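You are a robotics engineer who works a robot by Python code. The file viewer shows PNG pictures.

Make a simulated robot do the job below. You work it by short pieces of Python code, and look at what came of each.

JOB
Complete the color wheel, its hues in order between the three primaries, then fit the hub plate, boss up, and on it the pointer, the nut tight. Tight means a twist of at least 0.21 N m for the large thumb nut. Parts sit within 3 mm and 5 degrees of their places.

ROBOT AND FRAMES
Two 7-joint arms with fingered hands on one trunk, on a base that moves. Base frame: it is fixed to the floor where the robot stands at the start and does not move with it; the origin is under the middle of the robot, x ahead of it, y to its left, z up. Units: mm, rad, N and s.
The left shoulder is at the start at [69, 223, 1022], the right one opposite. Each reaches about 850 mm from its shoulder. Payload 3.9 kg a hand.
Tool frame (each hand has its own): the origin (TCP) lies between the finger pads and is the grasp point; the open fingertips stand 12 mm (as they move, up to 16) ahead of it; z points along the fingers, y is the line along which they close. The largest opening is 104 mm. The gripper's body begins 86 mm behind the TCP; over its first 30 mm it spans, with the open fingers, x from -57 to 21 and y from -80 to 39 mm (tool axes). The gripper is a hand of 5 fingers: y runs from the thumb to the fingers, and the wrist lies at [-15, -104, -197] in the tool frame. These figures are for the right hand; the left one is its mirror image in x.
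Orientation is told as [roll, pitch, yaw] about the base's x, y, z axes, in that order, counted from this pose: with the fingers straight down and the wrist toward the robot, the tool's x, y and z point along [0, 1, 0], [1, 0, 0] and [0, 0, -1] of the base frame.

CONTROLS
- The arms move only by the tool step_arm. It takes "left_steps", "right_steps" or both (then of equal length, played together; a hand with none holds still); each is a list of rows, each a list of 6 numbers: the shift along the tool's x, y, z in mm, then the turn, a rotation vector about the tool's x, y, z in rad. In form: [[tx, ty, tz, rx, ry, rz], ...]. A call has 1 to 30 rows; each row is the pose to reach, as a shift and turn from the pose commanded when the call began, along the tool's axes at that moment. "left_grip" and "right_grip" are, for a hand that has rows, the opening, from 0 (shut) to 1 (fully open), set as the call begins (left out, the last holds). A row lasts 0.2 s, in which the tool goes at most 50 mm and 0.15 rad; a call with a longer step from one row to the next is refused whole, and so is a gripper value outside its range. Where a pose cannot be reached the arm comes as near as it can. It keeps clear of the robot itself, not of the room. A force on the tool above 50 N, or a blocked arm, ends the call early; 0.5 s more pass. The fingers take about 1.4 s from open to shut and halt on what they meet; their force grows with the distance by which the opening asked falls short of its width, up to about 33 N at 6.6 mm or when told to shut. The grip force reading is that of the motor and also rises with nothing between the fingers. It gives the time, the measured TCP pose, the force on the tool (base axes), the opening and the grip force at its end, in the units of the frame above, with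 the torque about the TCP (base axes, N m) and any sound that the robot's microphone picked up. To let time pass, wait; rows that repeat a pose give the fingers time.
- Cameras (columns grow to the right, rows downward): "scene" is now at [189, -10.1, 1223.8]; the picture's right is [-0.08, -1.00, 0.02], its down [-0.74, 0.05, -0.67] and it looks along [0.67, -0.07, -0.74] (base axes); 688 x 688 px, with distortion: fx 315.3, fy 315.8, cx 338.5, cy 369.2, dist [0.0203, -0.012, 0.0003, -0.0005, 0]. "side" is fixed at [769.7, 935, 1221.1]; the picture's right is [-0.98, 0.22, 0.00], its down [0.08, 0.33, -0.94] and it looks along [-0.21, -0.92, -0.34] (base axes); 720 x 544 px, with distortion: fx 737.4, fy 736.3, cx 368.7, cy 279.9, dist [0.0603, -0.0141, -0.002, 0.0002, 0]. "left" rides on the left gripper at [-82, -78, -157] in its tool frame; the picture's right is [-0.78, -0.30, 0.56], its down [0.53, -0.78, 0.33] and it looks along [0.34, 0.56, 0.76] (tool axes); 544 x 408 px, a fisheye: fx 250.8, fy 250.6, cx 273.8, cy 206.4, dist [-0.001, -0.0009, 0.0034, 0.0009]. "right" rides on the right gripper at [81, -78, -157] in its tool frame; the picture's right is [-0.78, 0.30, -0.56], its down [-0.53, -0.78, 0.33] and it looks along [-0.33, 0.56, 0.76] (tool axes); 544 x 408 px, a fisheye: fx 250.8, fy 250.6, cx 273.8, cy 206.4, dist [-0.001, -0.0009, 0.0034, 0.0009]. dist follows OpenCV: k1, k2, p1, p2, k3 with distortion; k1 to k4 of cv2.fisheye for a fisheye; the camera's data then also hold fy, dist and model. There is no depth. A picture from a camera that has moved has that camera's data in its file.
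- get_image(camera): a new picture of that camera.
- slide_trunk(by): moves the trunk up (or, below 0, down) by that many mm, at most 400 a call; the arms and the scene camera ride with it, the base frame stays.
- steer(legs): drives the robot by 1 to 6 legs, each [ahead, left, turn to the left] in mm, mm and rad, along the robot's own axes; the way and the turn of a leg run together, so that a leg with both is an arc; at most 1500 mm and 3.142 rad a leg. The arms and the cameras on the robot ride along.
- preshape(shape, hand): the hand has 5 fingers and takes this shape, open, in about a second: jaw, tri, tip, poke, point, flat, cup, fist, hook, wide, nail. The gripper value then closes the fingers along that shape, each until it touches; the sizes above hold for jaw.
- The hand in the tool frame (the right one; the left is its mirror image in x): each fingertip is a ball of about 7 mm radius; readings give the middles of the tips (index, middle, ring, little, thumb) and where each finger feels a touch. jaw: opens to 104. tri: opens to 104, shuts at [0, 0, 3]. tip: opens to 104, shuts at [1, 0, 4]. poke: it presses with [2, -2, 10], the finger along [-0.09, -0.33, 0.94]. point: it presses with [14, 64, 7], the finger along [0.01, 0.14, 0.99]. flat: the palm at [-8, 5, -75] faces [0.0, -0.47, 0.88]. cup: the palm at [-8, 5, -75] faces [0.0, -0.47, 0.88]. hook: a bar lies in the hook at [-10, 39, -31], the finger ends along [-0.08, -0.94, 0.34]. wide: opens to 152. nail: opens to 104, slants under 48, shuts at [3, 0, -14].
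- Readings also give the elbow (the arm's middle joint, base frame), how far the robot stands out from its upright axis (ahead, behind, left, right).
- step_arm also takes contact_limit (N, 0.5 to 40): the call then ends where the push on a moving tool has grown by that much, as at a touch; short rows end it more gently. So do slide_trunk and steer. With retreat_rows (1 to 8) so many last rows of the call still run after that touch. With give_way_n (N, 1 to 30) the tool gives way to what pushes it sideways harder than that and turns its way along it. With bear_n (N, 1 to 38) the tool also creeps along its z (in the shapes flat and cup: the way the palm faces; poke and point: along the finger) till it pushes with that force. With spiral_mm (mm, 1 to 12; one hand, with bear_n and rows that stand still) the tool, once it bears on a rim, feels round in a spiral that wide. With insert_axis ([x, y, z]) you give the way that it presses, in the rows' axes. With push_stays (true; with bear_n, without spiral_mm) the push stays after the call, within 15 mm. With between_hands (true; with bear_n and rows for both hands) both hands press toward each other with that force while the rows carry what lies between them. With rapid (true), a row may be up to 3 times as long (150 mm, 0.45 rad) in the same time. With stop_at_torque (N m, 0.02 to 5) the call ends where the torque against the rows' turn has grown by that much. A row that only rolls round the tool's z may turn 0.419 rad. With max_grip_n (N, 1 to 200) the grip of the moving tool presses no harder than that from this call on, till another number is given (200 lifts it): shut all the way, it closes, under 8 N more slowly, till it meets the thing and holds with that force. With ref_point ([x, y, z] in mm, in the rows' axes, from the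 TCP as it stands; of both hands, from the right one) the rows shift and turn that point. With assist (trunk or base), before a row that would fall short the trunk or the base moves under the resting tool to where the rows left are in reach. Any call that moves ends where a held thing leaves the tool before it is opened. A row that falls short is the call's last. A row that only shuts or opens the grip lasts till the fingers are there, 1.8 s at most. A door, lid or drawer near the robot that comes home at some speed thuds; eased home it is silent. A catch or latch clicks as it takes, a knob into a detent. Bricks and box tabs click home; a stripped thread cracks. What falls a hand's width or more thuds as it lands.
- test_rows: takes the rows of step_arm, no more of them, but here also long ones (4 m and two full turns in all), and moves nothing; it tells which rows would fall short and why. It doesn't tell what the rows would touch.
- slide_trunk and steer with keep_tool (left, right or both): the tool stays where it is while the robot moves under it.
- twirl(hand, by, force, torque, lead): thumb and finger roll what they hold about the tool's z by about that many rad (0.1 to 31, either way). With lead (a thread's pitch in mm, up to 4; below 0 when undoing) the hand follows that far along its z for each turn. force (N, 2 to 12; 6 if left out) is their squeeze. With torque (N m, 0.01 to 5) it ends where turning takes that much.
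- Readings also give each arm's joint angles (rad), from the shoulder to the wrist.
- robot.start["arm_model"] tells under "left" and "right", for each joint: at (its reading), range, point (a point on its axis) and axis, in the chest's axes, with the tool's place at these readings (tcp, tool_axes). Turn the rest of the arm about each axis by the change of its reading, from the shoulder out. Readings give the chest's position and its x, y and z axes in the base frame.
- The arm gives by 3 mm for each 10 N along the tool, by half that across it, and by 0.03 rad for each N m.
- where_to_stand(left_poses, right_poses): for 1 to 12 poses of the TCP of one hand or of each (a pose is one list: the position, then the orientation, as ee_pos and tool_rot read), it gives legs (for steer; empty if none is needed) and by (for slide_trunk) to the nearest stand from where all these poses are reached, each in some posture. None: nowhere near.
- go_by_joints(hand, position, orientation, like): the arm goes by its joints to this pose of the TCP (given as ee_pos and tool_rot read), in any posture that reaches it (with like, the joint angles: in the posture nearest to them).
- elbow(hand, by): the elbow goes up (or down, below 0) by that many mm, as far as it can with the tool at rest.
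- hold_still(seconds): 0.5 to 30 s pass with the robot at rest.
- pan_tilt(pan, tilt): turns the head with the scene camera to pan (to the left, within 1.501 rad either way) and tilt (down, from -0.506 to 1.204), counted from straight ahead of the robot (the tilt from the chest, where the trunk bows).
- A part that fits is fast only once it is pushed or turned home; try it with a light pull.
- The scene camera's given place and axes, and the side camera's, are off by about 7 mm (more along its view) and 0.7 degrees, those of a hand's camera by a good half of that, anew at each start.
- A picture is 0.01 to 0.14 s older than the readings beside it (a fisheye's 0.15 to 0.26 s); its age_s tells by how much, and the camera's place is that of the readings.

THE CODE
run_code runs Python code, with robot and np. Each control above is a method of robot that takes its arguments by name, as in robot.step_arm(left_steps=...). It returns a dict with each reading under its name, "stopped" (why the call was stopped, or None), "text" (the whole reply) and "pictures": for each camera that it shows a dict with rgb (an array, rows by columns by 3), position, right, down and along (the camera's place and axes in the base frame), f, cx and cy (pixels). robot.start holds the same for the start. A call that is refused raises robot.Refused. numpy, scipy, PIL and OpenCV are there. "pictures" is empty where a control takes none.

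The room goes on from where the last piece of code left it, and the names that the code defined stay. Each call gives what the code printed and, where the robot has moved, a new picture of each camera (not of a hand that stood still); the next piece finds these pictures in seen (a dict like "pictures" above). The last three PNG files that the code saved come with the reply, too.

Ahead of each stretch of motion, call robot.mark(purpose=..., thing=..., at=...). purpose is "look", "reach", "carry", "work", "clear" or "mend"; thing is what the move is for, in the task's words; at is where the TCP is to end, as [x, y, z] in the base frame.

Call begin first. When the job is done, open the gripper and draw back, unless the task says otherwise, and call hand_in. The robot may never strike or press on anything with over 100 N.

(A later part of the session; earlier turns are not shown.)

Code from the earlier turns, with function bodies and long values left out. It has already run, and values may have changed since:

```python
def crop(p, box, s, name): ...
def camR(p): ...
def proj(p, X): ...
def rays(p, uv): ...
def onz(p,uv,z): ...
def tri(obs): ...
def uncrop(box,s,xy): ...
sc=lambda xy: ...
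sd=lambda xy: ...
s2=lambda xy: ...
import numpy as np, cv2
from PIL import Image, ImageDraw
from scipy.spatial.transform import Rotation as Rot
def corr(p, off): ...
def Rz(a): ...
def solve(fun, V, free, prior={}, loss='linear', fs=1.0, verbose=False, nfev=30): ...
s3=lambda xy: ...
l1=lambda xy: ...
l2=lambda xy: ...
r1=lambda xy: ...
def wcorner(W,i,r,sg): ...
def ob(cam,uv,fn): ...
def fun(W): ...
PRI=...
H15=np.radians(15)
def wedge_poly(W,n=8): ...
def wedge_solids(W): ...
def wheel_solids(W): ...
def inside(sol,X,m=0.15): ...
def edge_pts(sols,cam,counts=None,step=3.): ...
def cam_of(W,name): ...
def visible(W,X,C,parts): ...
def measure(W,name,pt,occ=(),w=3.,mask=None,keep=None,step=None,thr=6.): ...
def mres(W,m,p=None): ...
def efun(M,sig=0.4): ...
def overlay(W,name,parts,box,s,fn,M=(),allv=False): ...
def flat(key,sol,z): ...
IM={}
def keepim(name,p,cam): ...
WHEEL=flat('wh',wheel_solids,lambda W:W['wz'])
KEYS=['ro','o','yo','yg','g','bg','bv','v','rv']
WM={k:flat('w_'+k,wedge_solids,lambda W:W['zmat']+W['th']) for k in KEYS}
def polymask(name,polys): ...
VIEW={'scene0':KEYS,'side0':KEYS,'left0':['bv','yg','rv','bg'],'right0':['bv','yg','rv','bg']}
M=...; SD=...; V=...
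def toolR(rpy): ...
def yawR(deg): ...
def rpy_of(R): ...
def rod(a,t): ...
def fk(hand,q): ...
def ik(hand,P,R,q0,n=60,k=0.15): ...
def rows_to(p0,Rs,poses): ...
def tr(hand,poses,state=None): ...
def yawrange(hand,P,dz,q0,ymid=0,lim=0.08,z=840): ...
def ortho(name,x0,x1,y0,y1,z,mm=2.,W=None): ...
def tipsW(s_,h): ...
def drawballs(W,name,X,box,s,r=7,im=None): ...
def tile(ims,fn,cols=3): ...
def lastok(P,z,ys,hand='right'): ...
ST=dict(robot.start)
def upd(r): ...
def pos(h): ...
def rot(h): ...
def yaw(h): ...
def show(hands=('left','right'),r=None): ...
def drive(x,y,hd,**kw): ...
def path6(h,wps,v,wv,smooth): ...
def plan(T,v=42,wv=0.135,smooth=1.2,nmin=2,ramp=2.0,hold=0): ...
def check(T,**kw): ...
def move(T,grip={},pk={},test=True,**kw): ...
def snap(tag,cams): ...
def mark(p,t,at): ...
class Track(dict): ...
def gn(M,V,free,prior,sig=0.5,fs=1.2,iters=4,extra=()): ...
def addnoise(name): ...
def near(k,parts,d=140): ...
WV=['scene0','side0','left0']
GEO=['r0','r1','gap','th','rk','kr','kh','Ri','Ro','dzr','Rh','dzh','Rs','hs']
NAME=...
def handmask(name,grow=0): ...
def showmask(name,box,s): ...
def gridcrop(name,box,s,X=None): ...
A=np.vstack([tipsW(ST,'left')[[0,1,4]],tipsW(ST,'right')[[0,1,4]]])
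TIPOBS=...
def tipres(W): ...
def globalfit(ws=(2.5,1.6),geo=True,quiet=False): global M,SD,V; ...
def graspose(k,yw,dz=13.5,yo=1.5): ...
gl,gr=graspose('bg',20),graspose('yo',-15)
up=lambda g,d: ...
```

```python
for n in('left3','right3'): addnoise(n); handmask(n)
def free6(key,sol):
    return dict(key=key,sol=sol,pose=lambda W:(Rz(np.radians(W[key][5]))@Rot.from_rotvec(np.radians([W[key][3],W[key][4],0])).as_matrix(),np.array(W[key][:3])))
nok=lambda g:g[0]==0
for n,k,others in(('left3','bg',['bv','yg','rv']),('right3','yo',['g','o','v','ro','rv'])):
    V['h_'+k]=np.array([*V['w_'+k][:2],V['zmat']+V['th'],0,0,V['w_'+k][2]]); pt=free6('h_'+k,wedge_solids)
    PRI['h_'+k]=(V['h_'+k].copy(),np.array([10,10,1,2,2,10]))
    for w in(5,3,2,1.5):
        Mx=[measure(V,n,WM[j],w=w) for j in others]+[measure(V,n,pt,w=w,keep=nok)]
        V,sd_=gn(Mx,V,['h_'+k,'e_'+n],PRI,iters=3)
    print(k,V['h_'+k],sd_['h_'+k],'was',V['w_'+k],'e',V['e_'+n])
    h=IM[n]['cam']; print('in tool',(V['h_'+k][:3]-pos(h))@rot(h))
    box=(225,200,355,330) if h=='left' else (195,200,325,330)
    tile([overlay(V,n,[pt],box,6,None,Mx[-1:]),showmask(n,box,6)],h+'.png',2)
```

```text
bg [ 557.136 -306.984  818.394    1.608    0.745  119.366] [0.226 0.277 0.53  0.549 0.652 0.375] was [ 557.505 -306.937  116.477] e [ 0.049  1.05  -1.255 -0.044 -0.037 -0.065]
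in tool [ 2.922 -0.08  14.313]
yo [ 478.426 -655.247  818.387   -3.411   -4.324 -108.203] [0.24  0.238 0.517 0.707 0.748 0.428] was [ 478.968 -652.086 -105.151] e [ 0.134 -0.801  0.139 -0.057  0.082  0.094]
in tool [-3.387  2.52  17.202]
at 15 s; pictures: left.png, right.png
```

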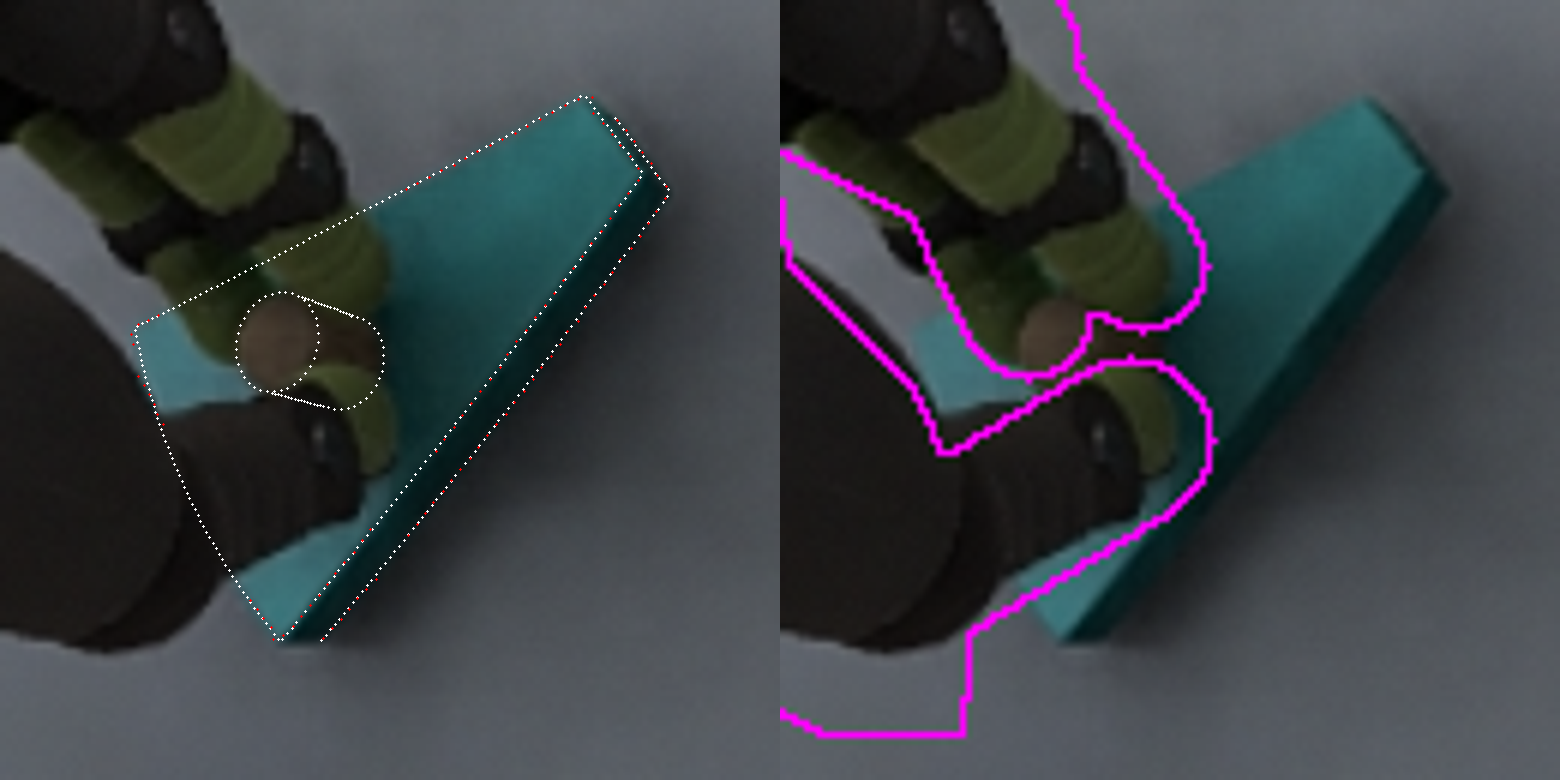

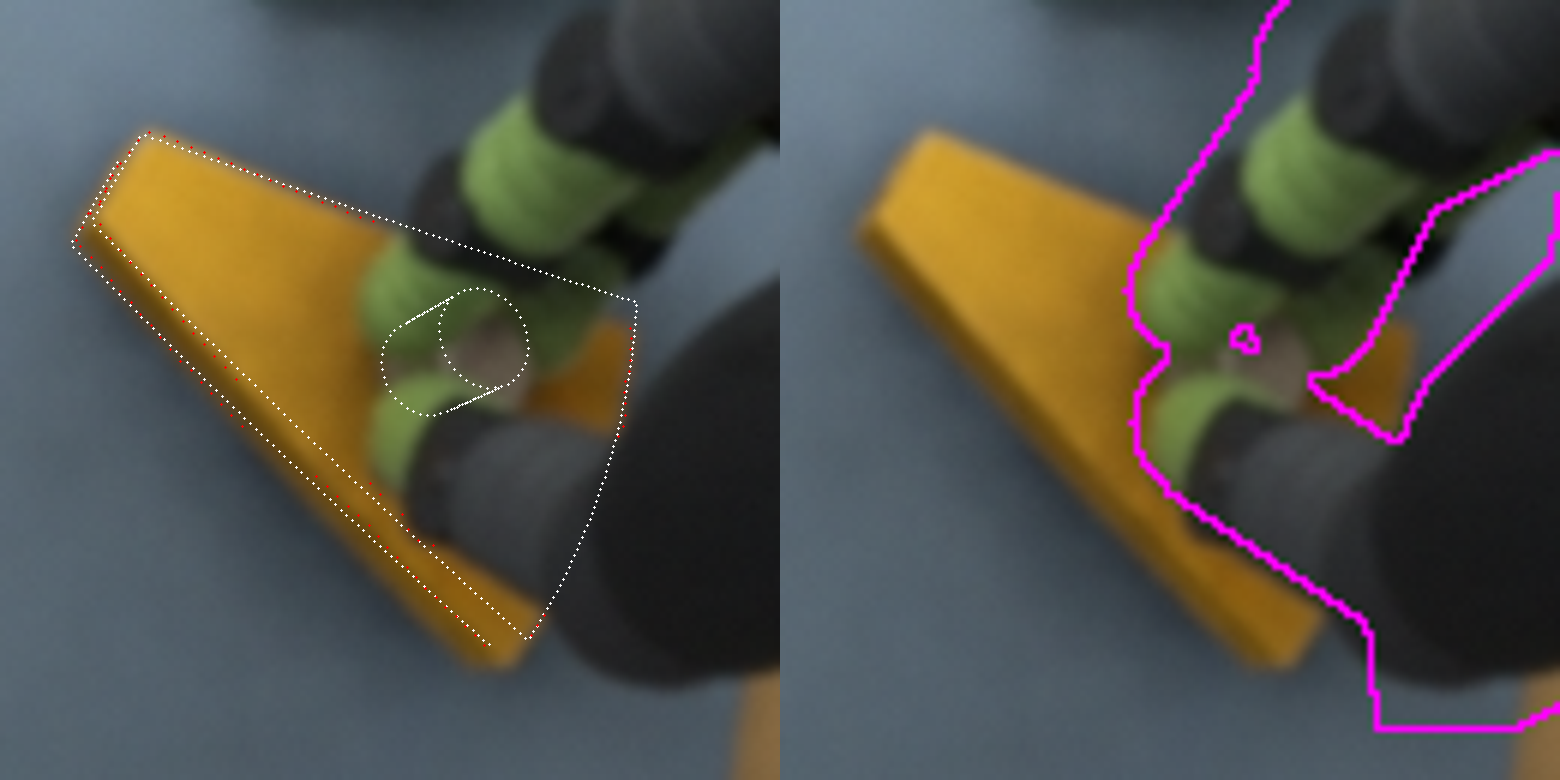

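```python
def score(W,Mx):
    return sum((np.exp(-0.5*(mres(W,m)/0.5)**2)*m['wt']).sum() for m in Mx)/sum(len(m['vis']) for m in Mx)
def fit_part(pt,names,starts,ws=(5,3,2,1.5),keep=nok,occ=(),also=()):
    global V
    key=pt['key']; best=None
    for s0 in starts:
        W=dict(V); W[key]=np.array(s0,float)
        for w in ws:
            Mx=[m for m in (measure(W,n,pt,occ,w=w,keep=keep) for n in names) if m]
            W,sd_=gn(Mx,W,[key]+list(also),PRI,iters=2,fs=max(1.2,w/1.5))
        sc_=score(W,Mx)
        if best is None or sc_>best[0]: best=(sc_,W,sd_,Mx)
    V=best[1]; return best[0],best[2][key],best[3]
pt=free6('h_yo',wedge_solids); b=PRI['h_yo'][0]
print(fit_part(pt,['right3'],[b+[dx,dy,0,0,0,a] for a in(-10,-5,0,5,10,15) for dx,dy in((0,0),(-2,-2))])[:2],V['h_yo'])
print('in tool',(V['h_yo'][:3]-pos('right'))@rot('right'))
overlay(V,'right3',[pt],(195,200,325,330),7,'a.png')
```

```text
(np.float64(0.7301007015839113), array([0.239, 0.209, 0.598, 0.554, 0.736, 0.365])) [ 476.454 -654.59   817.746   -0.285   -3.412 -111.613]
in tool [-3.246  0.446 17.842]
at 15 s; pictures: a.png
```

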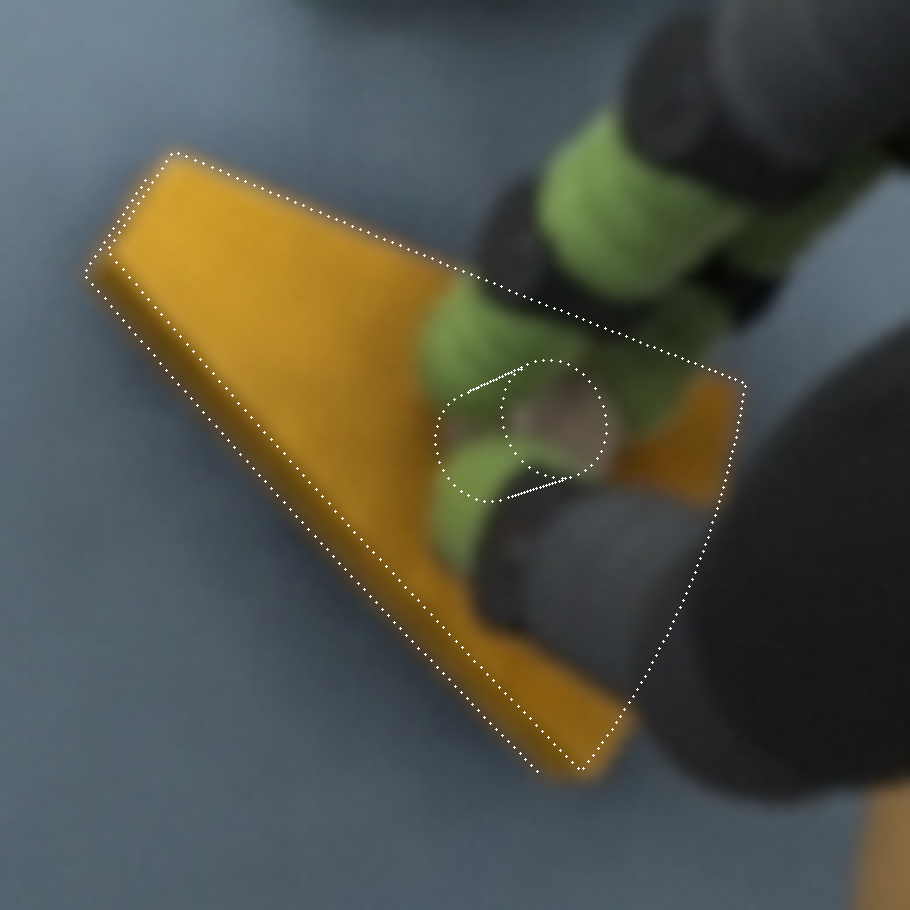

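```python
p=pos('right'); mark('mend',NAME['yo'],p-[0,0,4])
r=upd(robot.step_arm(right_steps=[[0,0,0,0,0,0],[0,0,2,0,0,0],[0,0,4,0,0,0]],right_grip=0.2)); show(['right'])
r=upd(robot.step_arm(right_steps=[[0,0,0,0,0,0]],right_grip=0.0,max_grip_n=12)); show(); print(ST['right_fingertips'],ST['right_touch'])
snap('4',['right']); addnoise('right4'); handmask('right4')
Mx=[measure(V,'right4',WM[j],w=3) for j in ['g','o','v','ro','rv']]; V,_=gn(Mx,V,['e_right4'],PRI); print(V['e_right4'])
b=V['h_yo']*[1,1,1,0,0,1]
print(fit_part(pt,['right4'],[b+[0,0,0,0,0,a] for a in(-5,0,5)])[:2],V['h_yo'])
print('in tool',(V['h_yo'][:3]-pos('right'))@rot('right'))
overlay(V,'right4',[pt],(195,200,325,330),7,'a.png')
```

```text
t 16.8 stopped None base [-0.5, -433.9, -0.107]
right [ 477.9 -653.4  830.7] rpy [  0.23  -0.06 -14.61] F [0.9, 0.0, -0.4] M [0.03, 0.02, -0.02] gap 20.8 f 0.0 q [1.077, 0.744, -1.169, 2.004, -2.573, 1.525, -1.885] elb [199.7, -893.8, 988.9]
t 17.9 stopped None base [-0.5, -433.9, -0.107]
left [ 558.4 -309.8  832.7] rpy [ 0.11  0.34 20.  ] F [-0.2, 0.0, -0.4] M [0.03, -0.03, 0.04] gap 5.7 f 8.7 q [1.429, 0.691, -1.557, 1.806, 0.726, -1.508, 1.63] elb [337.9, -53.1, 1063.2]
right [ 478.  -653.2  830.6] rpy [  0.23  -0.06 -14.5 ] F [-0.4, -0.3, 0.0] M [-0.01, 0.02, -0.01] gap 6.0 f 7.1 q [1.077, 0.744, -1.169, 2.002, -2.573, 1.525, -1.885] elb [199.7, -893.8, 988.9]
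[[8.8, 4.7, 4.0], [-9.0, 10.1, 4.0], [-25.4, -7.0, -56.1], [-36.0, -8.2, -62.1], [0.4, -14.0, 3.3]] [[4.3, 1.5, 3.8], [-5.6, 5.0, 3.4], None, None, [-1.0, -7.6, 2.7]]
[-0.324 -0.439 -0.924  0.036  0.021  0.036]
(np.float64(0.692446767641308), array([0.183, 0.184, 0.448, 0.568, 0.998, 0.461])) [ 474.961 -654.579  819.205    1.195   -5.371 -113.333]
in tool [-2.141 -2.609 11.384]
at 18 s; pictures: scene, right, side, a.png
```

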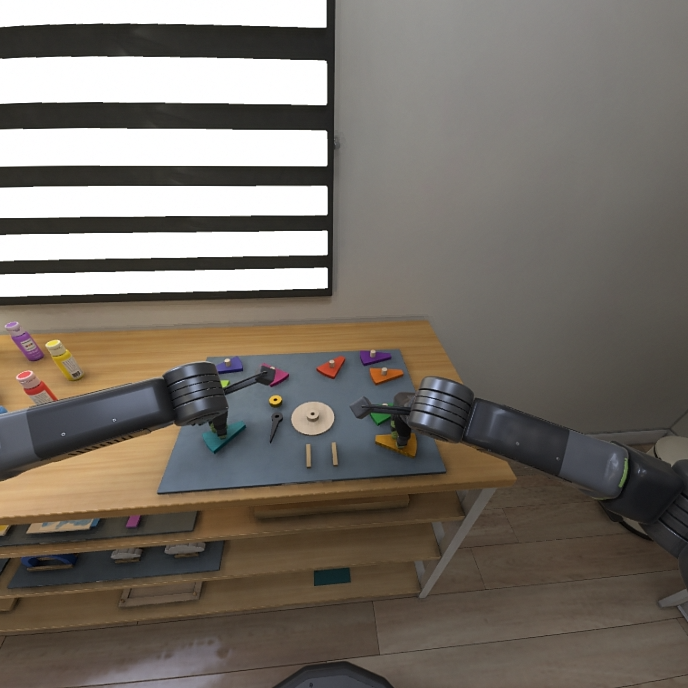

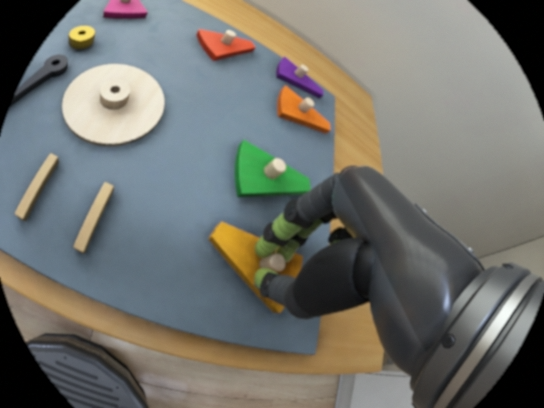

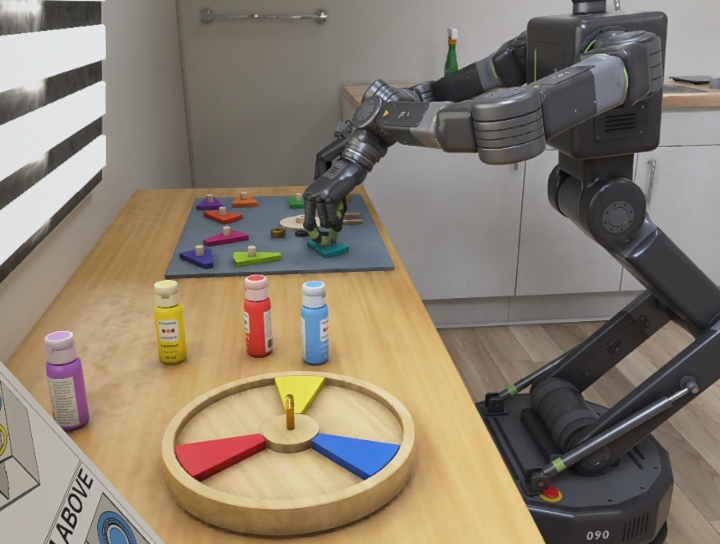

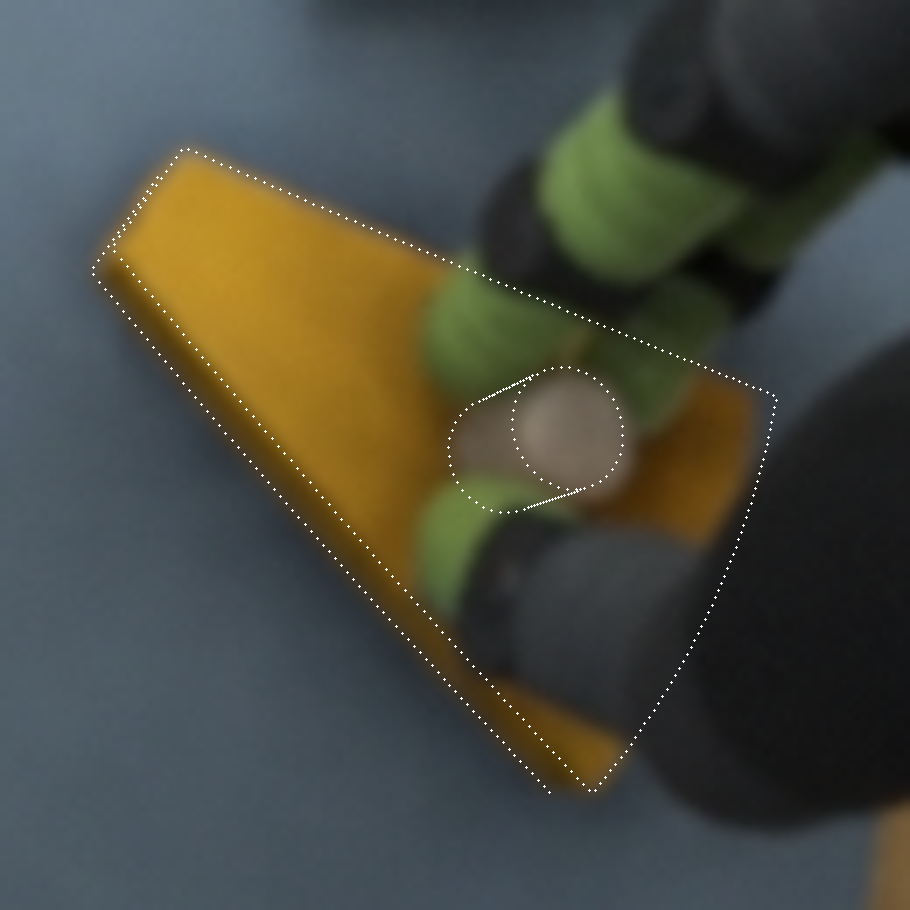

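```python
SLOT=dict(rv=30,v=60,bv=90,bg=150,g=180,yg=210,yo=270,o=300,ro=330)
def slot(k,W=None):
    W=W or V; a=W['wh'][2]+SLOT[k]; r=np.radians(a)
    return np.array([W['wh'][0]+W['rk']*np.cos(r),W['wh'][1]+W['rk']*np.sin(r),W['wz'],(a+180)%360-180])
def via(stand,p):
    """pose (x,y,z,yaw) wanted after driving to stand -> the pose to take now"""
    bx,by,bh=ST['robot x, y, heading']; hd=np.radians(stand[2])
    q=Rz(bh-hd)[:2,:2]@(np.array(p[:2])-stand[:2])+[bx,by]
    return (q[0],q[1],p[2],p[3]+np.degrees(bh-hd))
def here(h,dz=0): return (*(pos(h)+[0,0,dz]),yaw(h))
B=(110,300,-5.4)
tl=via(B,(*slot('bg')[:2],965,67.7)); trr=via(B,(600,-30,965,10))
T={'left':[here('left',50),tl],'right':[here('right',50),trr]}
print(T,check(T))
mark('carry','blue-green and yellow-orange wedges',(*slot('bg')[:2],965))
move(T,pk=dict(v=30,wv=0.11)); show(); print(ST['left_touch'],ST['right_touch'])
if ST['left_finger_gap']>3 and ST['right_finger_gap']>3:
    drive(*B); show(); print(ST['left_touch'],ST['right_touch'])
snap('5',['scene','left','right','side'])
```

```text
{'left': [(np.float64(558.4), np.float64(-309.8), np.float64(882.7), np.float64(19.996227050065734)), (np.float64(514.073183066257), np.float64(-417.3848629621748), 965, np.float64(66.9693515921002))], 'right': [(np.float64(478.0), np.float64(-653.2), np.float64(880.6), np.float64(-14.495832216809827)), (np.float64(485.2520401804388), np.float64(-770.1215868449576), 965, np.float64(9.269351592100191))]} every row is in reach
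t 21.6 stopped None base [-0.5, -433.9, -0.107]
left [ 514.1 -415.8  963.9] rpy [-0.06 -0.46 66.86] F [-0.3, 0.6, 0.1] M [-0.01, 0.0, 0.0] gap 5.0 f 8.1 q [1.854, 0.178, -1.721, 1.473, 1.391, -2.009, 2.475] elb [377.7, -210.2, 1186.3]
right [ 484.8 -769.4  963.9] rpy [0.11 0.11 8.77] F [0.3, -0.8, -0.7] M [-0.01, 0.03, 0.03] gap 5.7 f 7.9 q [1.244, 1.061, -0.922, 1.895, -1.967, 1.328, -2.665] elb [141.5, -956.1, 1066.7]
[[-4.3, 4.1, 3.5], [5.7, 6.5, 4.3], None, None, [-0.5, -5.8, 3.6]] [[3.4, 3.0, 2.4], [-5.7, 6.1, 4.2], None, None, [-1.1, -7.8, 2.7]]
t 25.9 stopped None base [116.3, 311.4, -0.101]
left [628.2 335.7 965.6] rpy [-0.11 -0.23 67.09] F [-0.8, -0.5, -0.5] M [0.0, -0.03, -0.02] gap 5.0 f 8.2 q [1.854, 0.18, -1.717, 1.475, 1.393, -2.009, 2.475] elb [495.9, 538.5, 1184.3]
right [602.1 -18.  962.5] rpy [0.29 0.11 9.11] F [0.0, -0.4, 0.0] M [0.04, -0.01, 0.0] gap 4.6 f 9.2 q [1.244, 1.063, -0.922, 1.895, -1.967, 1.326, -2.665] elb [258.8, -203.1, 1063.6]
[[-4.0, 3.3, 4.1], [6.3, 6.7, 4.2], None, None, [0.3, -5.9, 3.2]] [[3.4, 2.3, 3.3], [-6.3, 6.2, 4.4], None, None, [-2.6, -6.8, 3.4]]
at 26 s; pictures: scene, right, left, side
```

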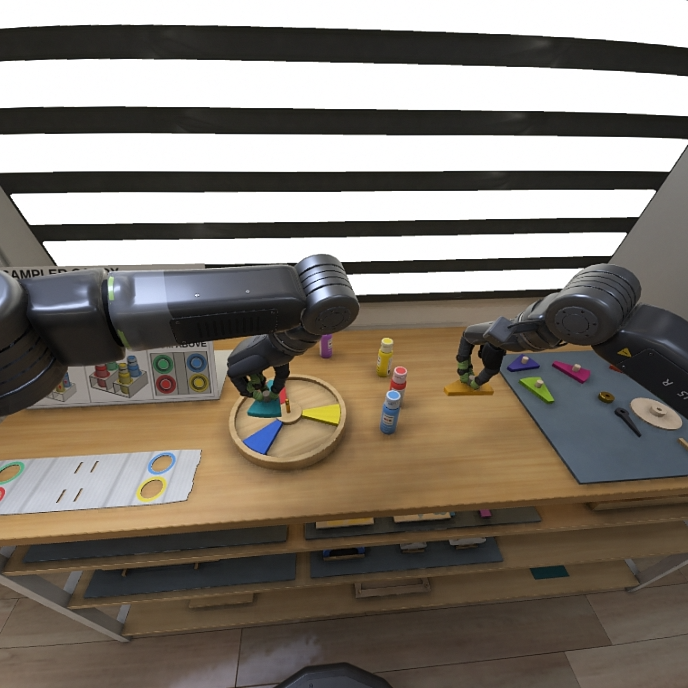

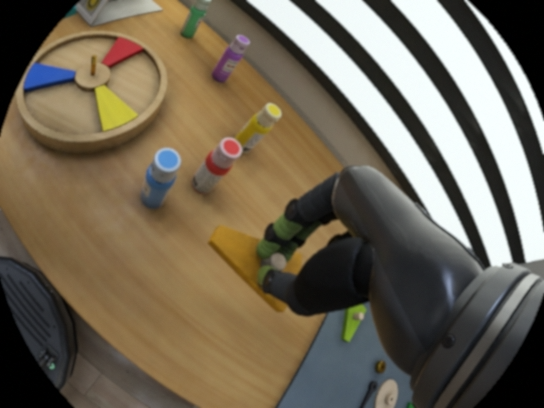

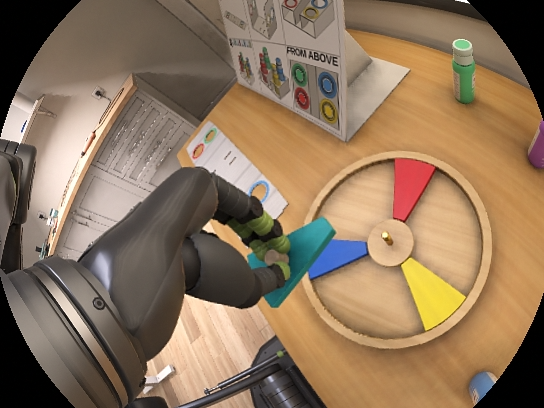

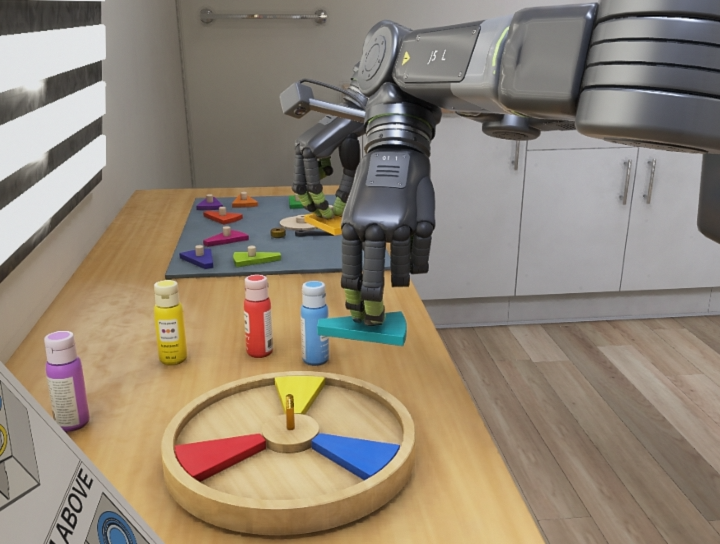

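```python
def sharpen(rgb,sg=1.25,k=0.012):
    x=(rgb/255.)**2.2; x=np.pad(x,((16,16),(16,16),(0,0)),'reflect'); h,w=x.shape[:2]
    f2=np.fft.fftfreq(h)[:,None]**2+np.fft.rfftfreq(w)[None,:]**2
    G=np.exp(-2*np.pi**2*sg**2*f2); F=G*(1+k)/(G*G+k)*np.exp(-2*np.pi**2*0.55**2*f2)
    y=np.fft.irfft2(np.fft.rfft2(x,axes=(0,1))*F[...,None],s=(h,w),axes=(0,1))[16:-16,16:-16]
    return (np.clip(y,1e-5,1)**(1/2.2)*255+.5).astype(np.uint8)
raw=IM['right4']['rgb']
tile([Image.fromarray(a).crop((195,130,325,330)).resize((390,600),Image.BICUBIC) for a in (raw,sharpen(raw,1.0),sharpen(raw,1.3),sharpen(raw,1.6))],'a.png',4)
for n in('left5','right5','scene5'): addnoise(n)
handmask('left5'); handmask('right5')
overlay(V,'left5',[WHEEL],(240,140,500,360),5,'b.png')
```

```text
at 26 s; pictures: a.png, b.png
```

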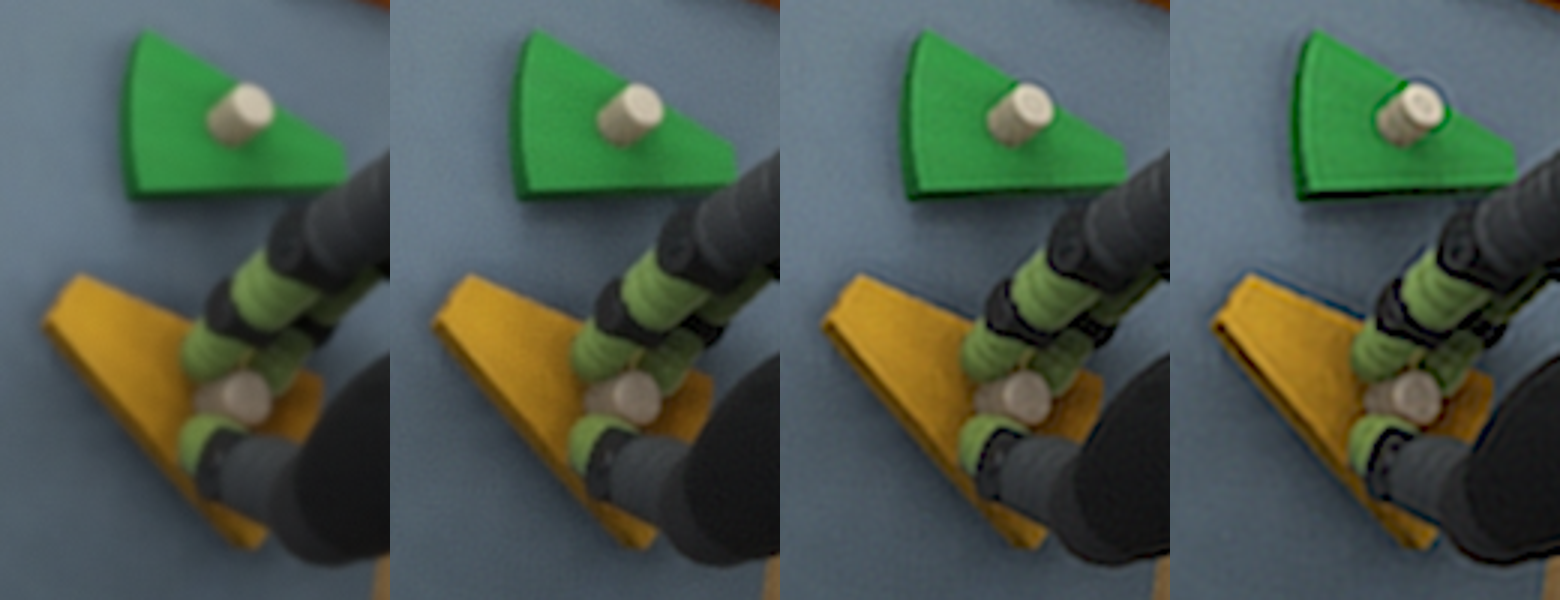

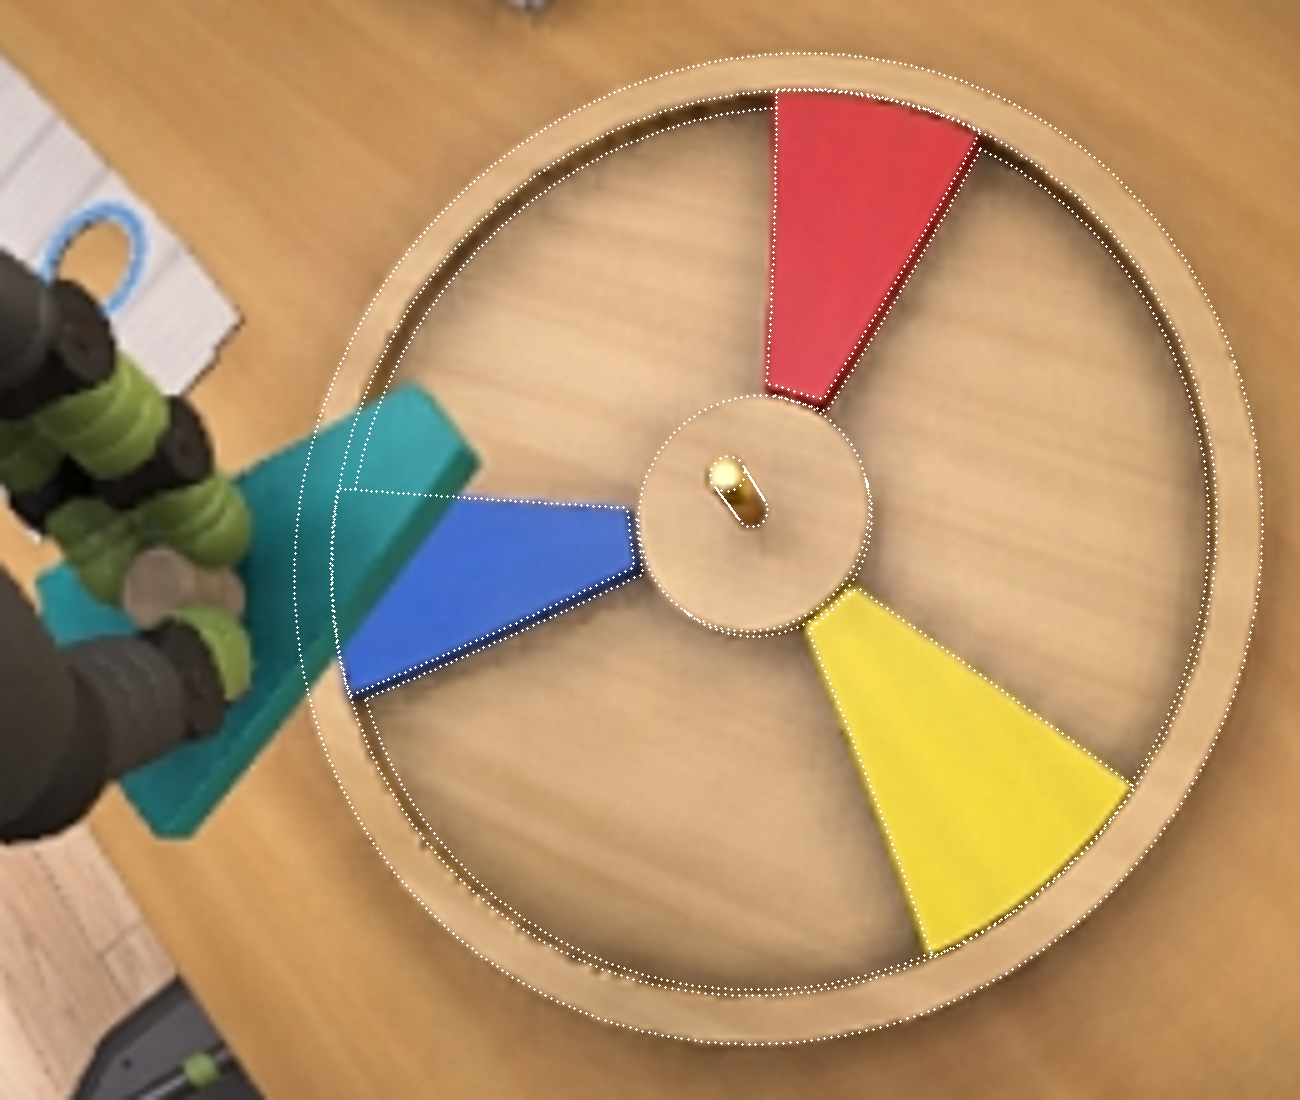

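```python
def keepim(name,p,cam):
    IM[name]=dict(p,cam=cam,raw=p['rgb'])
    if cam=='right': IM[name]['rgb']=sharpen(p['rgb'],1.15)
for n in IM:
    if IM[n]['cam']=='right' and 'raw' not in IM[n]: IM[n]['raw']=IM[n]['rgb']; IM[n]['rgb']=sharpen(IM[n]['raw'],1.15)
V.update(r0p=V['r0'],r1p=V['r1'],gapp=V['gap'],thp=V['th'])
def wheel_solids(W):
    L=[('ring',W['Ri'],W['Ro'],W['dzr']-W['hr'],W['dzr']),('cyl',0,0,W['Rh'],-W['thp'],W['dzh']),('cyl',0,0,W['Rs'],W['dzh'],W['hs'])]
    P=wedge_poly(dict(r0=W['r0p'],r1=W['r1p'],gap=W['gapp']))
    for i in range(3): L.append(('prism',P@Rz(np.radians(120*i))[:2,:2].T,-W['thp'],0.))
    L.append(('floor',W['Ri'],-W['thp']))
    return L
WHEEL=flat('wh',wheel_solids,lambda W:W['wz'])
GEO=['r0','r1','gap','th','rk','kr','kh','Ri','Ro','dzr','Rh','dzh','Rs','hs','r0p','r1p','gapp','thp']
PRI['r1p']=(110,1.)
def addmask(name,P):
    m=IM[name].get('mask'); m=np.zeros(IM[name]['rgb'].shape[:2],np.uint8) if m is None else m.astype(np.uint8)
    cv2.fillPoly(m,[np.round(np.array(P)).astype(np.int32)],1); IM[name]['mask']=m>0
addmask('left5',[(245,252),(322,212),(340,232),(278,312),(245,300)])
addmask('scene5',[(225,350),(300,350),(290,385),(284,420),(245,420),(225,385)])
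WV+=['left5','right5','scene5']
VIEW.update(left3=['bv','yg','rv'],right4=['g','o','v','ro'])
globalfit((2.5,1.6))
```

```text
c_scene [ 0.52  1.87  1.21  0.09  0.04 -0.32] [0.67 0.69 0.7  0.07 0.08 0.08]
c_side [ 0.55 -0.06  0.8  -0.36  0.32 -0.03] [0.91 0.71 1.08 0.01 0.04 0.02]
c_left [ 2.58 -3.45 -1.12  0.08  0.08  0.11] [0.48 0.42 0.64 0.06 0.06 0.06]
c_right [-0.72 -4.01  5.47 -0.21  0.03  0.01] [0.45 0.43 0.69 0.06 0.06 0.06]
wh [700.57 305.78  17.15] [0.58 0.58 0.05]
wz 832.38 [0.68]
zmat 809.12 [0.67]
r0 28.94 [1.49]
r1 108.39 [1.53]
gap 0.17 [0.4]
th 9.01 [0.04]
rk 76.67 [1.54]
kr 6.62 [0.02]
kh 15.65 [0.05]
Ri 110.61 [0.11]
Ro 121.65 [0.12]
dzr -0.42 [0.05]
Rh 27.66 [0.06]
dzh 0.3 [0.1]
Rs 3.63 [0.06]
hs 36.33 [0.18]
r0p 30.48 [0.12]
r1p 111.13 [0.12]
gapp 0.63 [0.03]
thp 9.63 [0.07]
w_ro [ 727.39 -561.56  133.11] [0.55 0.53 0.13]
w_o [ 675.89 -683.13   89.93] [0.58 0.56 0.16]
w_yo [ 479.35 -652.38 -105.18] [0.51 0.51 0.12]
w_yg [ 690.99 -283.62   -0.13] [0.47 0.47 0.11]
w_g [ 560.28 -648.37   98.66] [0.52 0.52 0.11]
w_bg [ 557.58 -307.05  116.57] [0.43 0.44 0.11]
w_bv [ 777.58 -306.09  -74.  ] [0.51 0.5  0.15]
w_v [ 749.33 -674.66   86.04] [0.61 0.58 0.22]
w_rv [ 726.28 -414.34 -145.56] [0.51 0.49 0.11]
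e_scene1 [-0.03 -0.02 -0.11 -0.03 -0.02 -0.01] [0.51 0.5  0.45 0.07 0.08 0.07]
e_right2 [-0.4  -0.11  0.87 -0.02 -0.03 -0.06] [0.34 0.36 0.37 0.07 0.06 0.06]
e_right5 [ 0.6  -0.91 -0.1  -0.01  0.15  0.11] [0.44 0.43 0.45 0.07 0.07 0.07]
e_right1 [ 0.62  0.11 -0.02  0.06  0.05  0.05] [0.45 0.44 0.47 0.06 0.06 0.06]
e_left3 [ 0.15  0.67 -0.74 -0.04 -0.02 -0.04] [0.41 0.38 0.34 0.07 0.08 0.06]
e_left0 [ 0.41  0.24  0.28 -0.03  0.04  0.08] [0.49 0.45 0.37 0.07 0.07 0.06]
e_scene0 [ 0.02 -0.1  -0.04 -0.   -0.01 -0.01] [0.49 0.47 0.4  0.07 0.07 0.07]
e_right4 [-0.23 -0.09 -0.52  0.05 -0.05 -0.  ] [0.35 0.35 0.4  0.07 0.07 0.06]
e_scene5 [ 0.02  0.16  0.16  0.04  0.03 -0.01] [0.55 0.53 0.47 0.08 0.08 0.08]
e_left5 [-0.24  0.06  0.04 -0.04  0.01 -0.03] [0.44 0.48 0.39 0.07 0.08 0.07]
e_left1 [ 0.08  0.18  0.36 -0.02  0.06  0.05] [0.5  0.49 0.38 0.07 0.07 0.06]
e_right0 [-0.35 -0.05  0.16 -0.03 -0.07 -0.1 ] [0.5  0.47 0.47 0.07 0.07 0.07]
e_left2 [-0.04 -0.42 -0.14  0.02 -0.06 -0.04] [0.37 0.38 0.32 0.07 0.06 0.06]
{'scene1': 0.13, 'side0': 0.17, 'right2': 0.25, 'right5': 0.27, 'right1': 0.17, 'left3': 0.14, 'left0': 0.1, 'scene0': 0.12, 'right4': 0.23, 'scene5': 0.14, 'left5': 0.17, 'left1': 0.19, 'right0': 0.2, 'left2': 0.13}
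at 26 s; pictures: none, as the robot has not moved
```

```python
sh=(0.63-V['gap'])/np.sin(H15)
for k in('r0','r1','rk'): V[k]+=sh
V['gap']=0.63; PRI['gap']=(0.63,0.001)
print({k:round(V[k],2) for k in GEO})
def to6(R,o):
    z=R[:,2]; a=np.arctan2(R[1,0]-R[0,1],R[0,0]+R[1,1]); rv=np.degrees(Rot.from_matrix(Rz(-a)@R).as_rotvec())
    return np.r_[o,rv[:2],np.degrees(a)]
GRIP={}
def setgrip(h,pt,s_=None):
    s_=s_ or ST; R,o=pt['pose'](V); Rt=toolR(s_[h+'_tool_rot']); GRIP[h]=(Rt.T@R,(o-s_[h+'_ee_pos'])@Rt)
def predicted(h):
    return to6(rot(h)@GRIP[h][0],pos(h)+rot(h)@GRIP[h][1])
HB=free6('h_bg',wedge_solids); HY=free6('h_yo',wedge_solids)
V['h_yo'][3:5]=0; V['h_bg'][3:5]=0
setgrip('left',HB,IM['left3']['st']); setgrip('right',HY,IM['right4']['st'])
IM['scene5']['mask']=None
handmask('left5')
for h,pt,names in(('left',HB,['left5','side5','scene5']),('right',HY,['right5','side5','scene5'])):
    b=predicted(h); PRI[pt['key']]=(b,np.array([5,5,3,4,4,10]))
    print(b); print(fit_part(pt,names,[b+[0,0,0,0,0,a] for a in(-2,0,2)],ws=(4,2.5,1.5),also=['e_'+h+'5'] and [])[:2],V[pt['key']])
    print('in tool',(V[pt['key']][:3]-pos(h))@rot(h))
tile([overlay(V,'left5',[HB],(235,205,345,315),5,None),overlay(V,'side5',[HB],(308,275,418,385),5,None),overlay(V,'scene5',[HB],(235,370,290,425),10,None),
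      overlay(V,'right5',[HY],(200,210,310,320),5,None),overlay(V,'side5',[HY],(298,190,353,245),10,None),overlay(V,'scene5',[HY],(440,355,495,410),10,None)],'a.png')
```

```text
{'r0': np.float64(30.72), 'r1': np.float64(110.17), 'gap': 0.63, 'th': 9.01, 'rk': np.float64(78.45), 'kr': 6.62, 'kh': 15.65, 'Ri': 110.61, 'Ro': 121.65, 'dzr': -0.42, 'Rh': 27.66, 'dzh': 0.3, 'Rs': 3.63, 'hs': 36.33, 'r0p': 30.48, 'r1p': 111.13, 'gapp': 0.63, 'thp': 9.63}
[625.526 336.806 951.281  -0.528   0.319 166.464]
(np.float64(0.6803769557835482), array([0.059, 0.053, 0.052, 0.176, 0.105, 0.11 ])) [626.884 335.784 950.771   1.097   0.647 166.866]
in tool [ 1.275 -0.494 14.825]
[599.832 -20.475 951.111  -0.179   0.03  -89.727]
(np.float64(0.58445616589264), array([0.072, 0.136, 0.13 , 0.412, 0.186, 0.143])) [601.06  -22.612 950.616  -0.763  -0.033 -84.022]
in tool [-4.449 -1.733 11.865]
at 26 s; pictures: a.png
```

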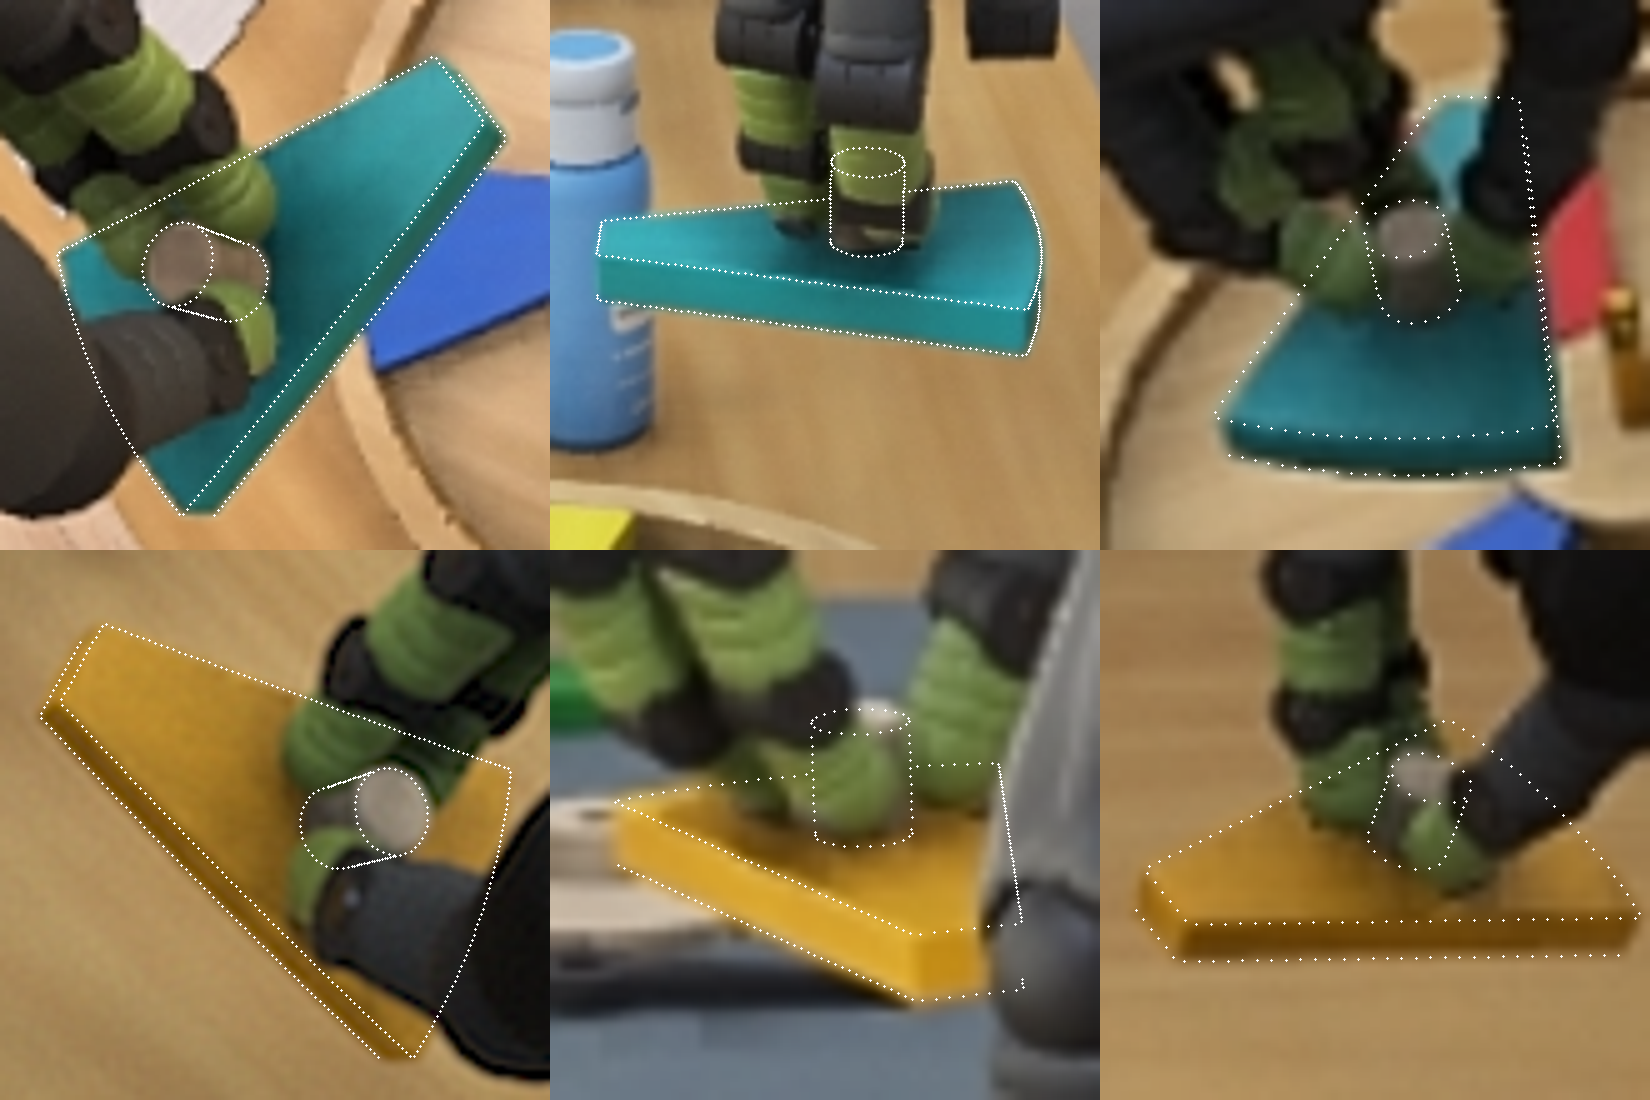

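```python
setgrip('left',HB); setgrip('right',HY)
def slot6(k,dz=0,dt=0,dr=-0.7):
    a=V['wh'][2]+SLOT[k]+np.degrees(dt/V['rk']); r=np.radians(a); R=V['rk']+dr
    return np.array([V['wh'][0]+R*np.cos(r),V['wh'][1]+R*np.sin(r),V['wz']-V['thp']+V['th']+dz,0,0,(a+180)%360-180])
def tcp_for(h,w6):
    Rw=Rz(np.radians(w6[5]))@Rot.from_rotvec(np.radians([w6[3],w6[4],0])).as_matrix()
    Rt=Rw@GRIP[h][0].T; p=np.array(w6[:3])-Rt@GRIP[h][1]; e=np.degrees(rpy_of(Rt))
    if h=='right' and e[2]>110: e[2]-=360
    if h=='left' and e[2]<-110: e[2]+=360
    return np.r_[p,e]
def slot_err(k,w6):
    """radial, tangential (mm), height over seated, heading error to the slot, tilts"""
    s=slot6(k,0,0,0); d=Rz(-np.radians(s[5]))@(w6[:3]-s[:3])
    return dict(dr=round(d[0],2),dt=round(d[1],2),dz=round(d[2],2),da=round((w6[5]-s[5]+180)%360-180,2),roll=round(w6[3],2),pitch=round(w6[4],2))
PLACED={}
CNT=[5]
def look(cams,hands=()):
    CNT[0]+=1; t=str(CNT[0]); snap(t,cams); names=[c+t for c in cams]
    for n in names:
        addnoise(n)
        if IM[n]['cam'] in('left','right'): handmask(n)
    return names
def wheelfit(names,held=(),ws=(3,1.8),movewheel=True):
    global V
    PRI['wh']=(V['wh'].copy(),np.array([1.,1.,.5]))
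    for w in ws:
        Mx=[]
        for n in names:
            Mx.append(measure(V,n,WHEEL,list(held)+list(PLACED.values()),w=w,step=4.))
        Mx=[m for m in Mx if m]
        V,_=gn(Mx,V,(['wh'] if movewheel else [])+['e_'+n for n in names if 'e_'+n in V],PRI,iters=2)
    return Mx
def autobox(n,c,half):
    p=cam_of(V,n); uv=proj(p,c)[0]; r=half*p['f']/np.linalg.norm(np.asarray(c)-p['position'])
    return tuple(int(round(a)) for a in(uv[0]-r,uv[1]-r,uv[0]+r,uv[1]+r))
def views(names,parts,c,half=65,size=600,fn='a.png',plain=True):
    ims=[]; ims2=[]
    for n in names:
        b=autobox(n,c,half); s=size/(b[2]-b[0]); ims.append(overlay(V,n,parts,b,s,None))
        if plain: ims2.append(gridcrop(n,b,s))
    tile(ims+ims2,fn,len(names))
def held_fit(h,k,names,pt=None,starts=(0,),keep=nok):
    key='h_'+k; pt=pt or free6(key,wedge_solids); b=predicted(h); V[key]=b; PRI[key]=(b,np.array([3,3,2,2,2,5]))
    wheelfit(names,[pt])
    sc_,sd_,Mx=fit_part(pt,names,[b+[0,0,0,0,0,a] for a in starts],ws=(3.5,2.2,1.5),occ=[WHEEL]+list(PLACED.values()),keep=keep)
    print('wheel',V['wh'],'score',round(sc_,2),'pred',b,'fit',V[key],'sd',sd_)
    if k in SLOT: print(slot_err(k,V[key]))
    setgrip(h,pt); return pt
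t=tcp_for('left',slot6('bg',14,1.2)); print(t)
mark('carry',NAME['bg'],tcp_for('left',slot6('bg')))
move({'left':[t]},pk=dict(v=30)); show(['left'])
N=look(['left','side','scene']); pt=held_fit('left','bg',N); views(N,[pt,WHEEL],V['h_bg'][:3])
```

```text
[625.932 321.538 860.576   0.709  -1.2    68.247]
t 27.5 stopped None base [116.3, 311.4, -0.101]
left [626.6 319.3 859.8] rpy [ 0.92 -1.26 68.35] F [0.0, -0.4, -0.1] M [0.03, 0.0, 0.0] gap 6.3 f 9.7 q [1.754, 0.072, -1.937, 1.381, 1.398, -1.812, 2.567] elb [499.8, 502.2, 1150.4]
wheel [700.588 305.788  17.162] score 0.54 pred [625.133 319.701 844.99   -0.095  -0.194 168.142] fit [625.735 318.907 844.946   0.941  -0.221 166.434] sd [0.066 0.072 0.06  0.214 0.127 0.141]
{'dr': np.float64(-2.55), 'dt': np.float64(3.84), 'dz': np.float64(13.19), 'da': np.float64(-0.73), 'roll': np.float64(0.94), 'pitch': np.float64(-0.22)}
at 27 s; pictures: scene, left, side, a.png
```

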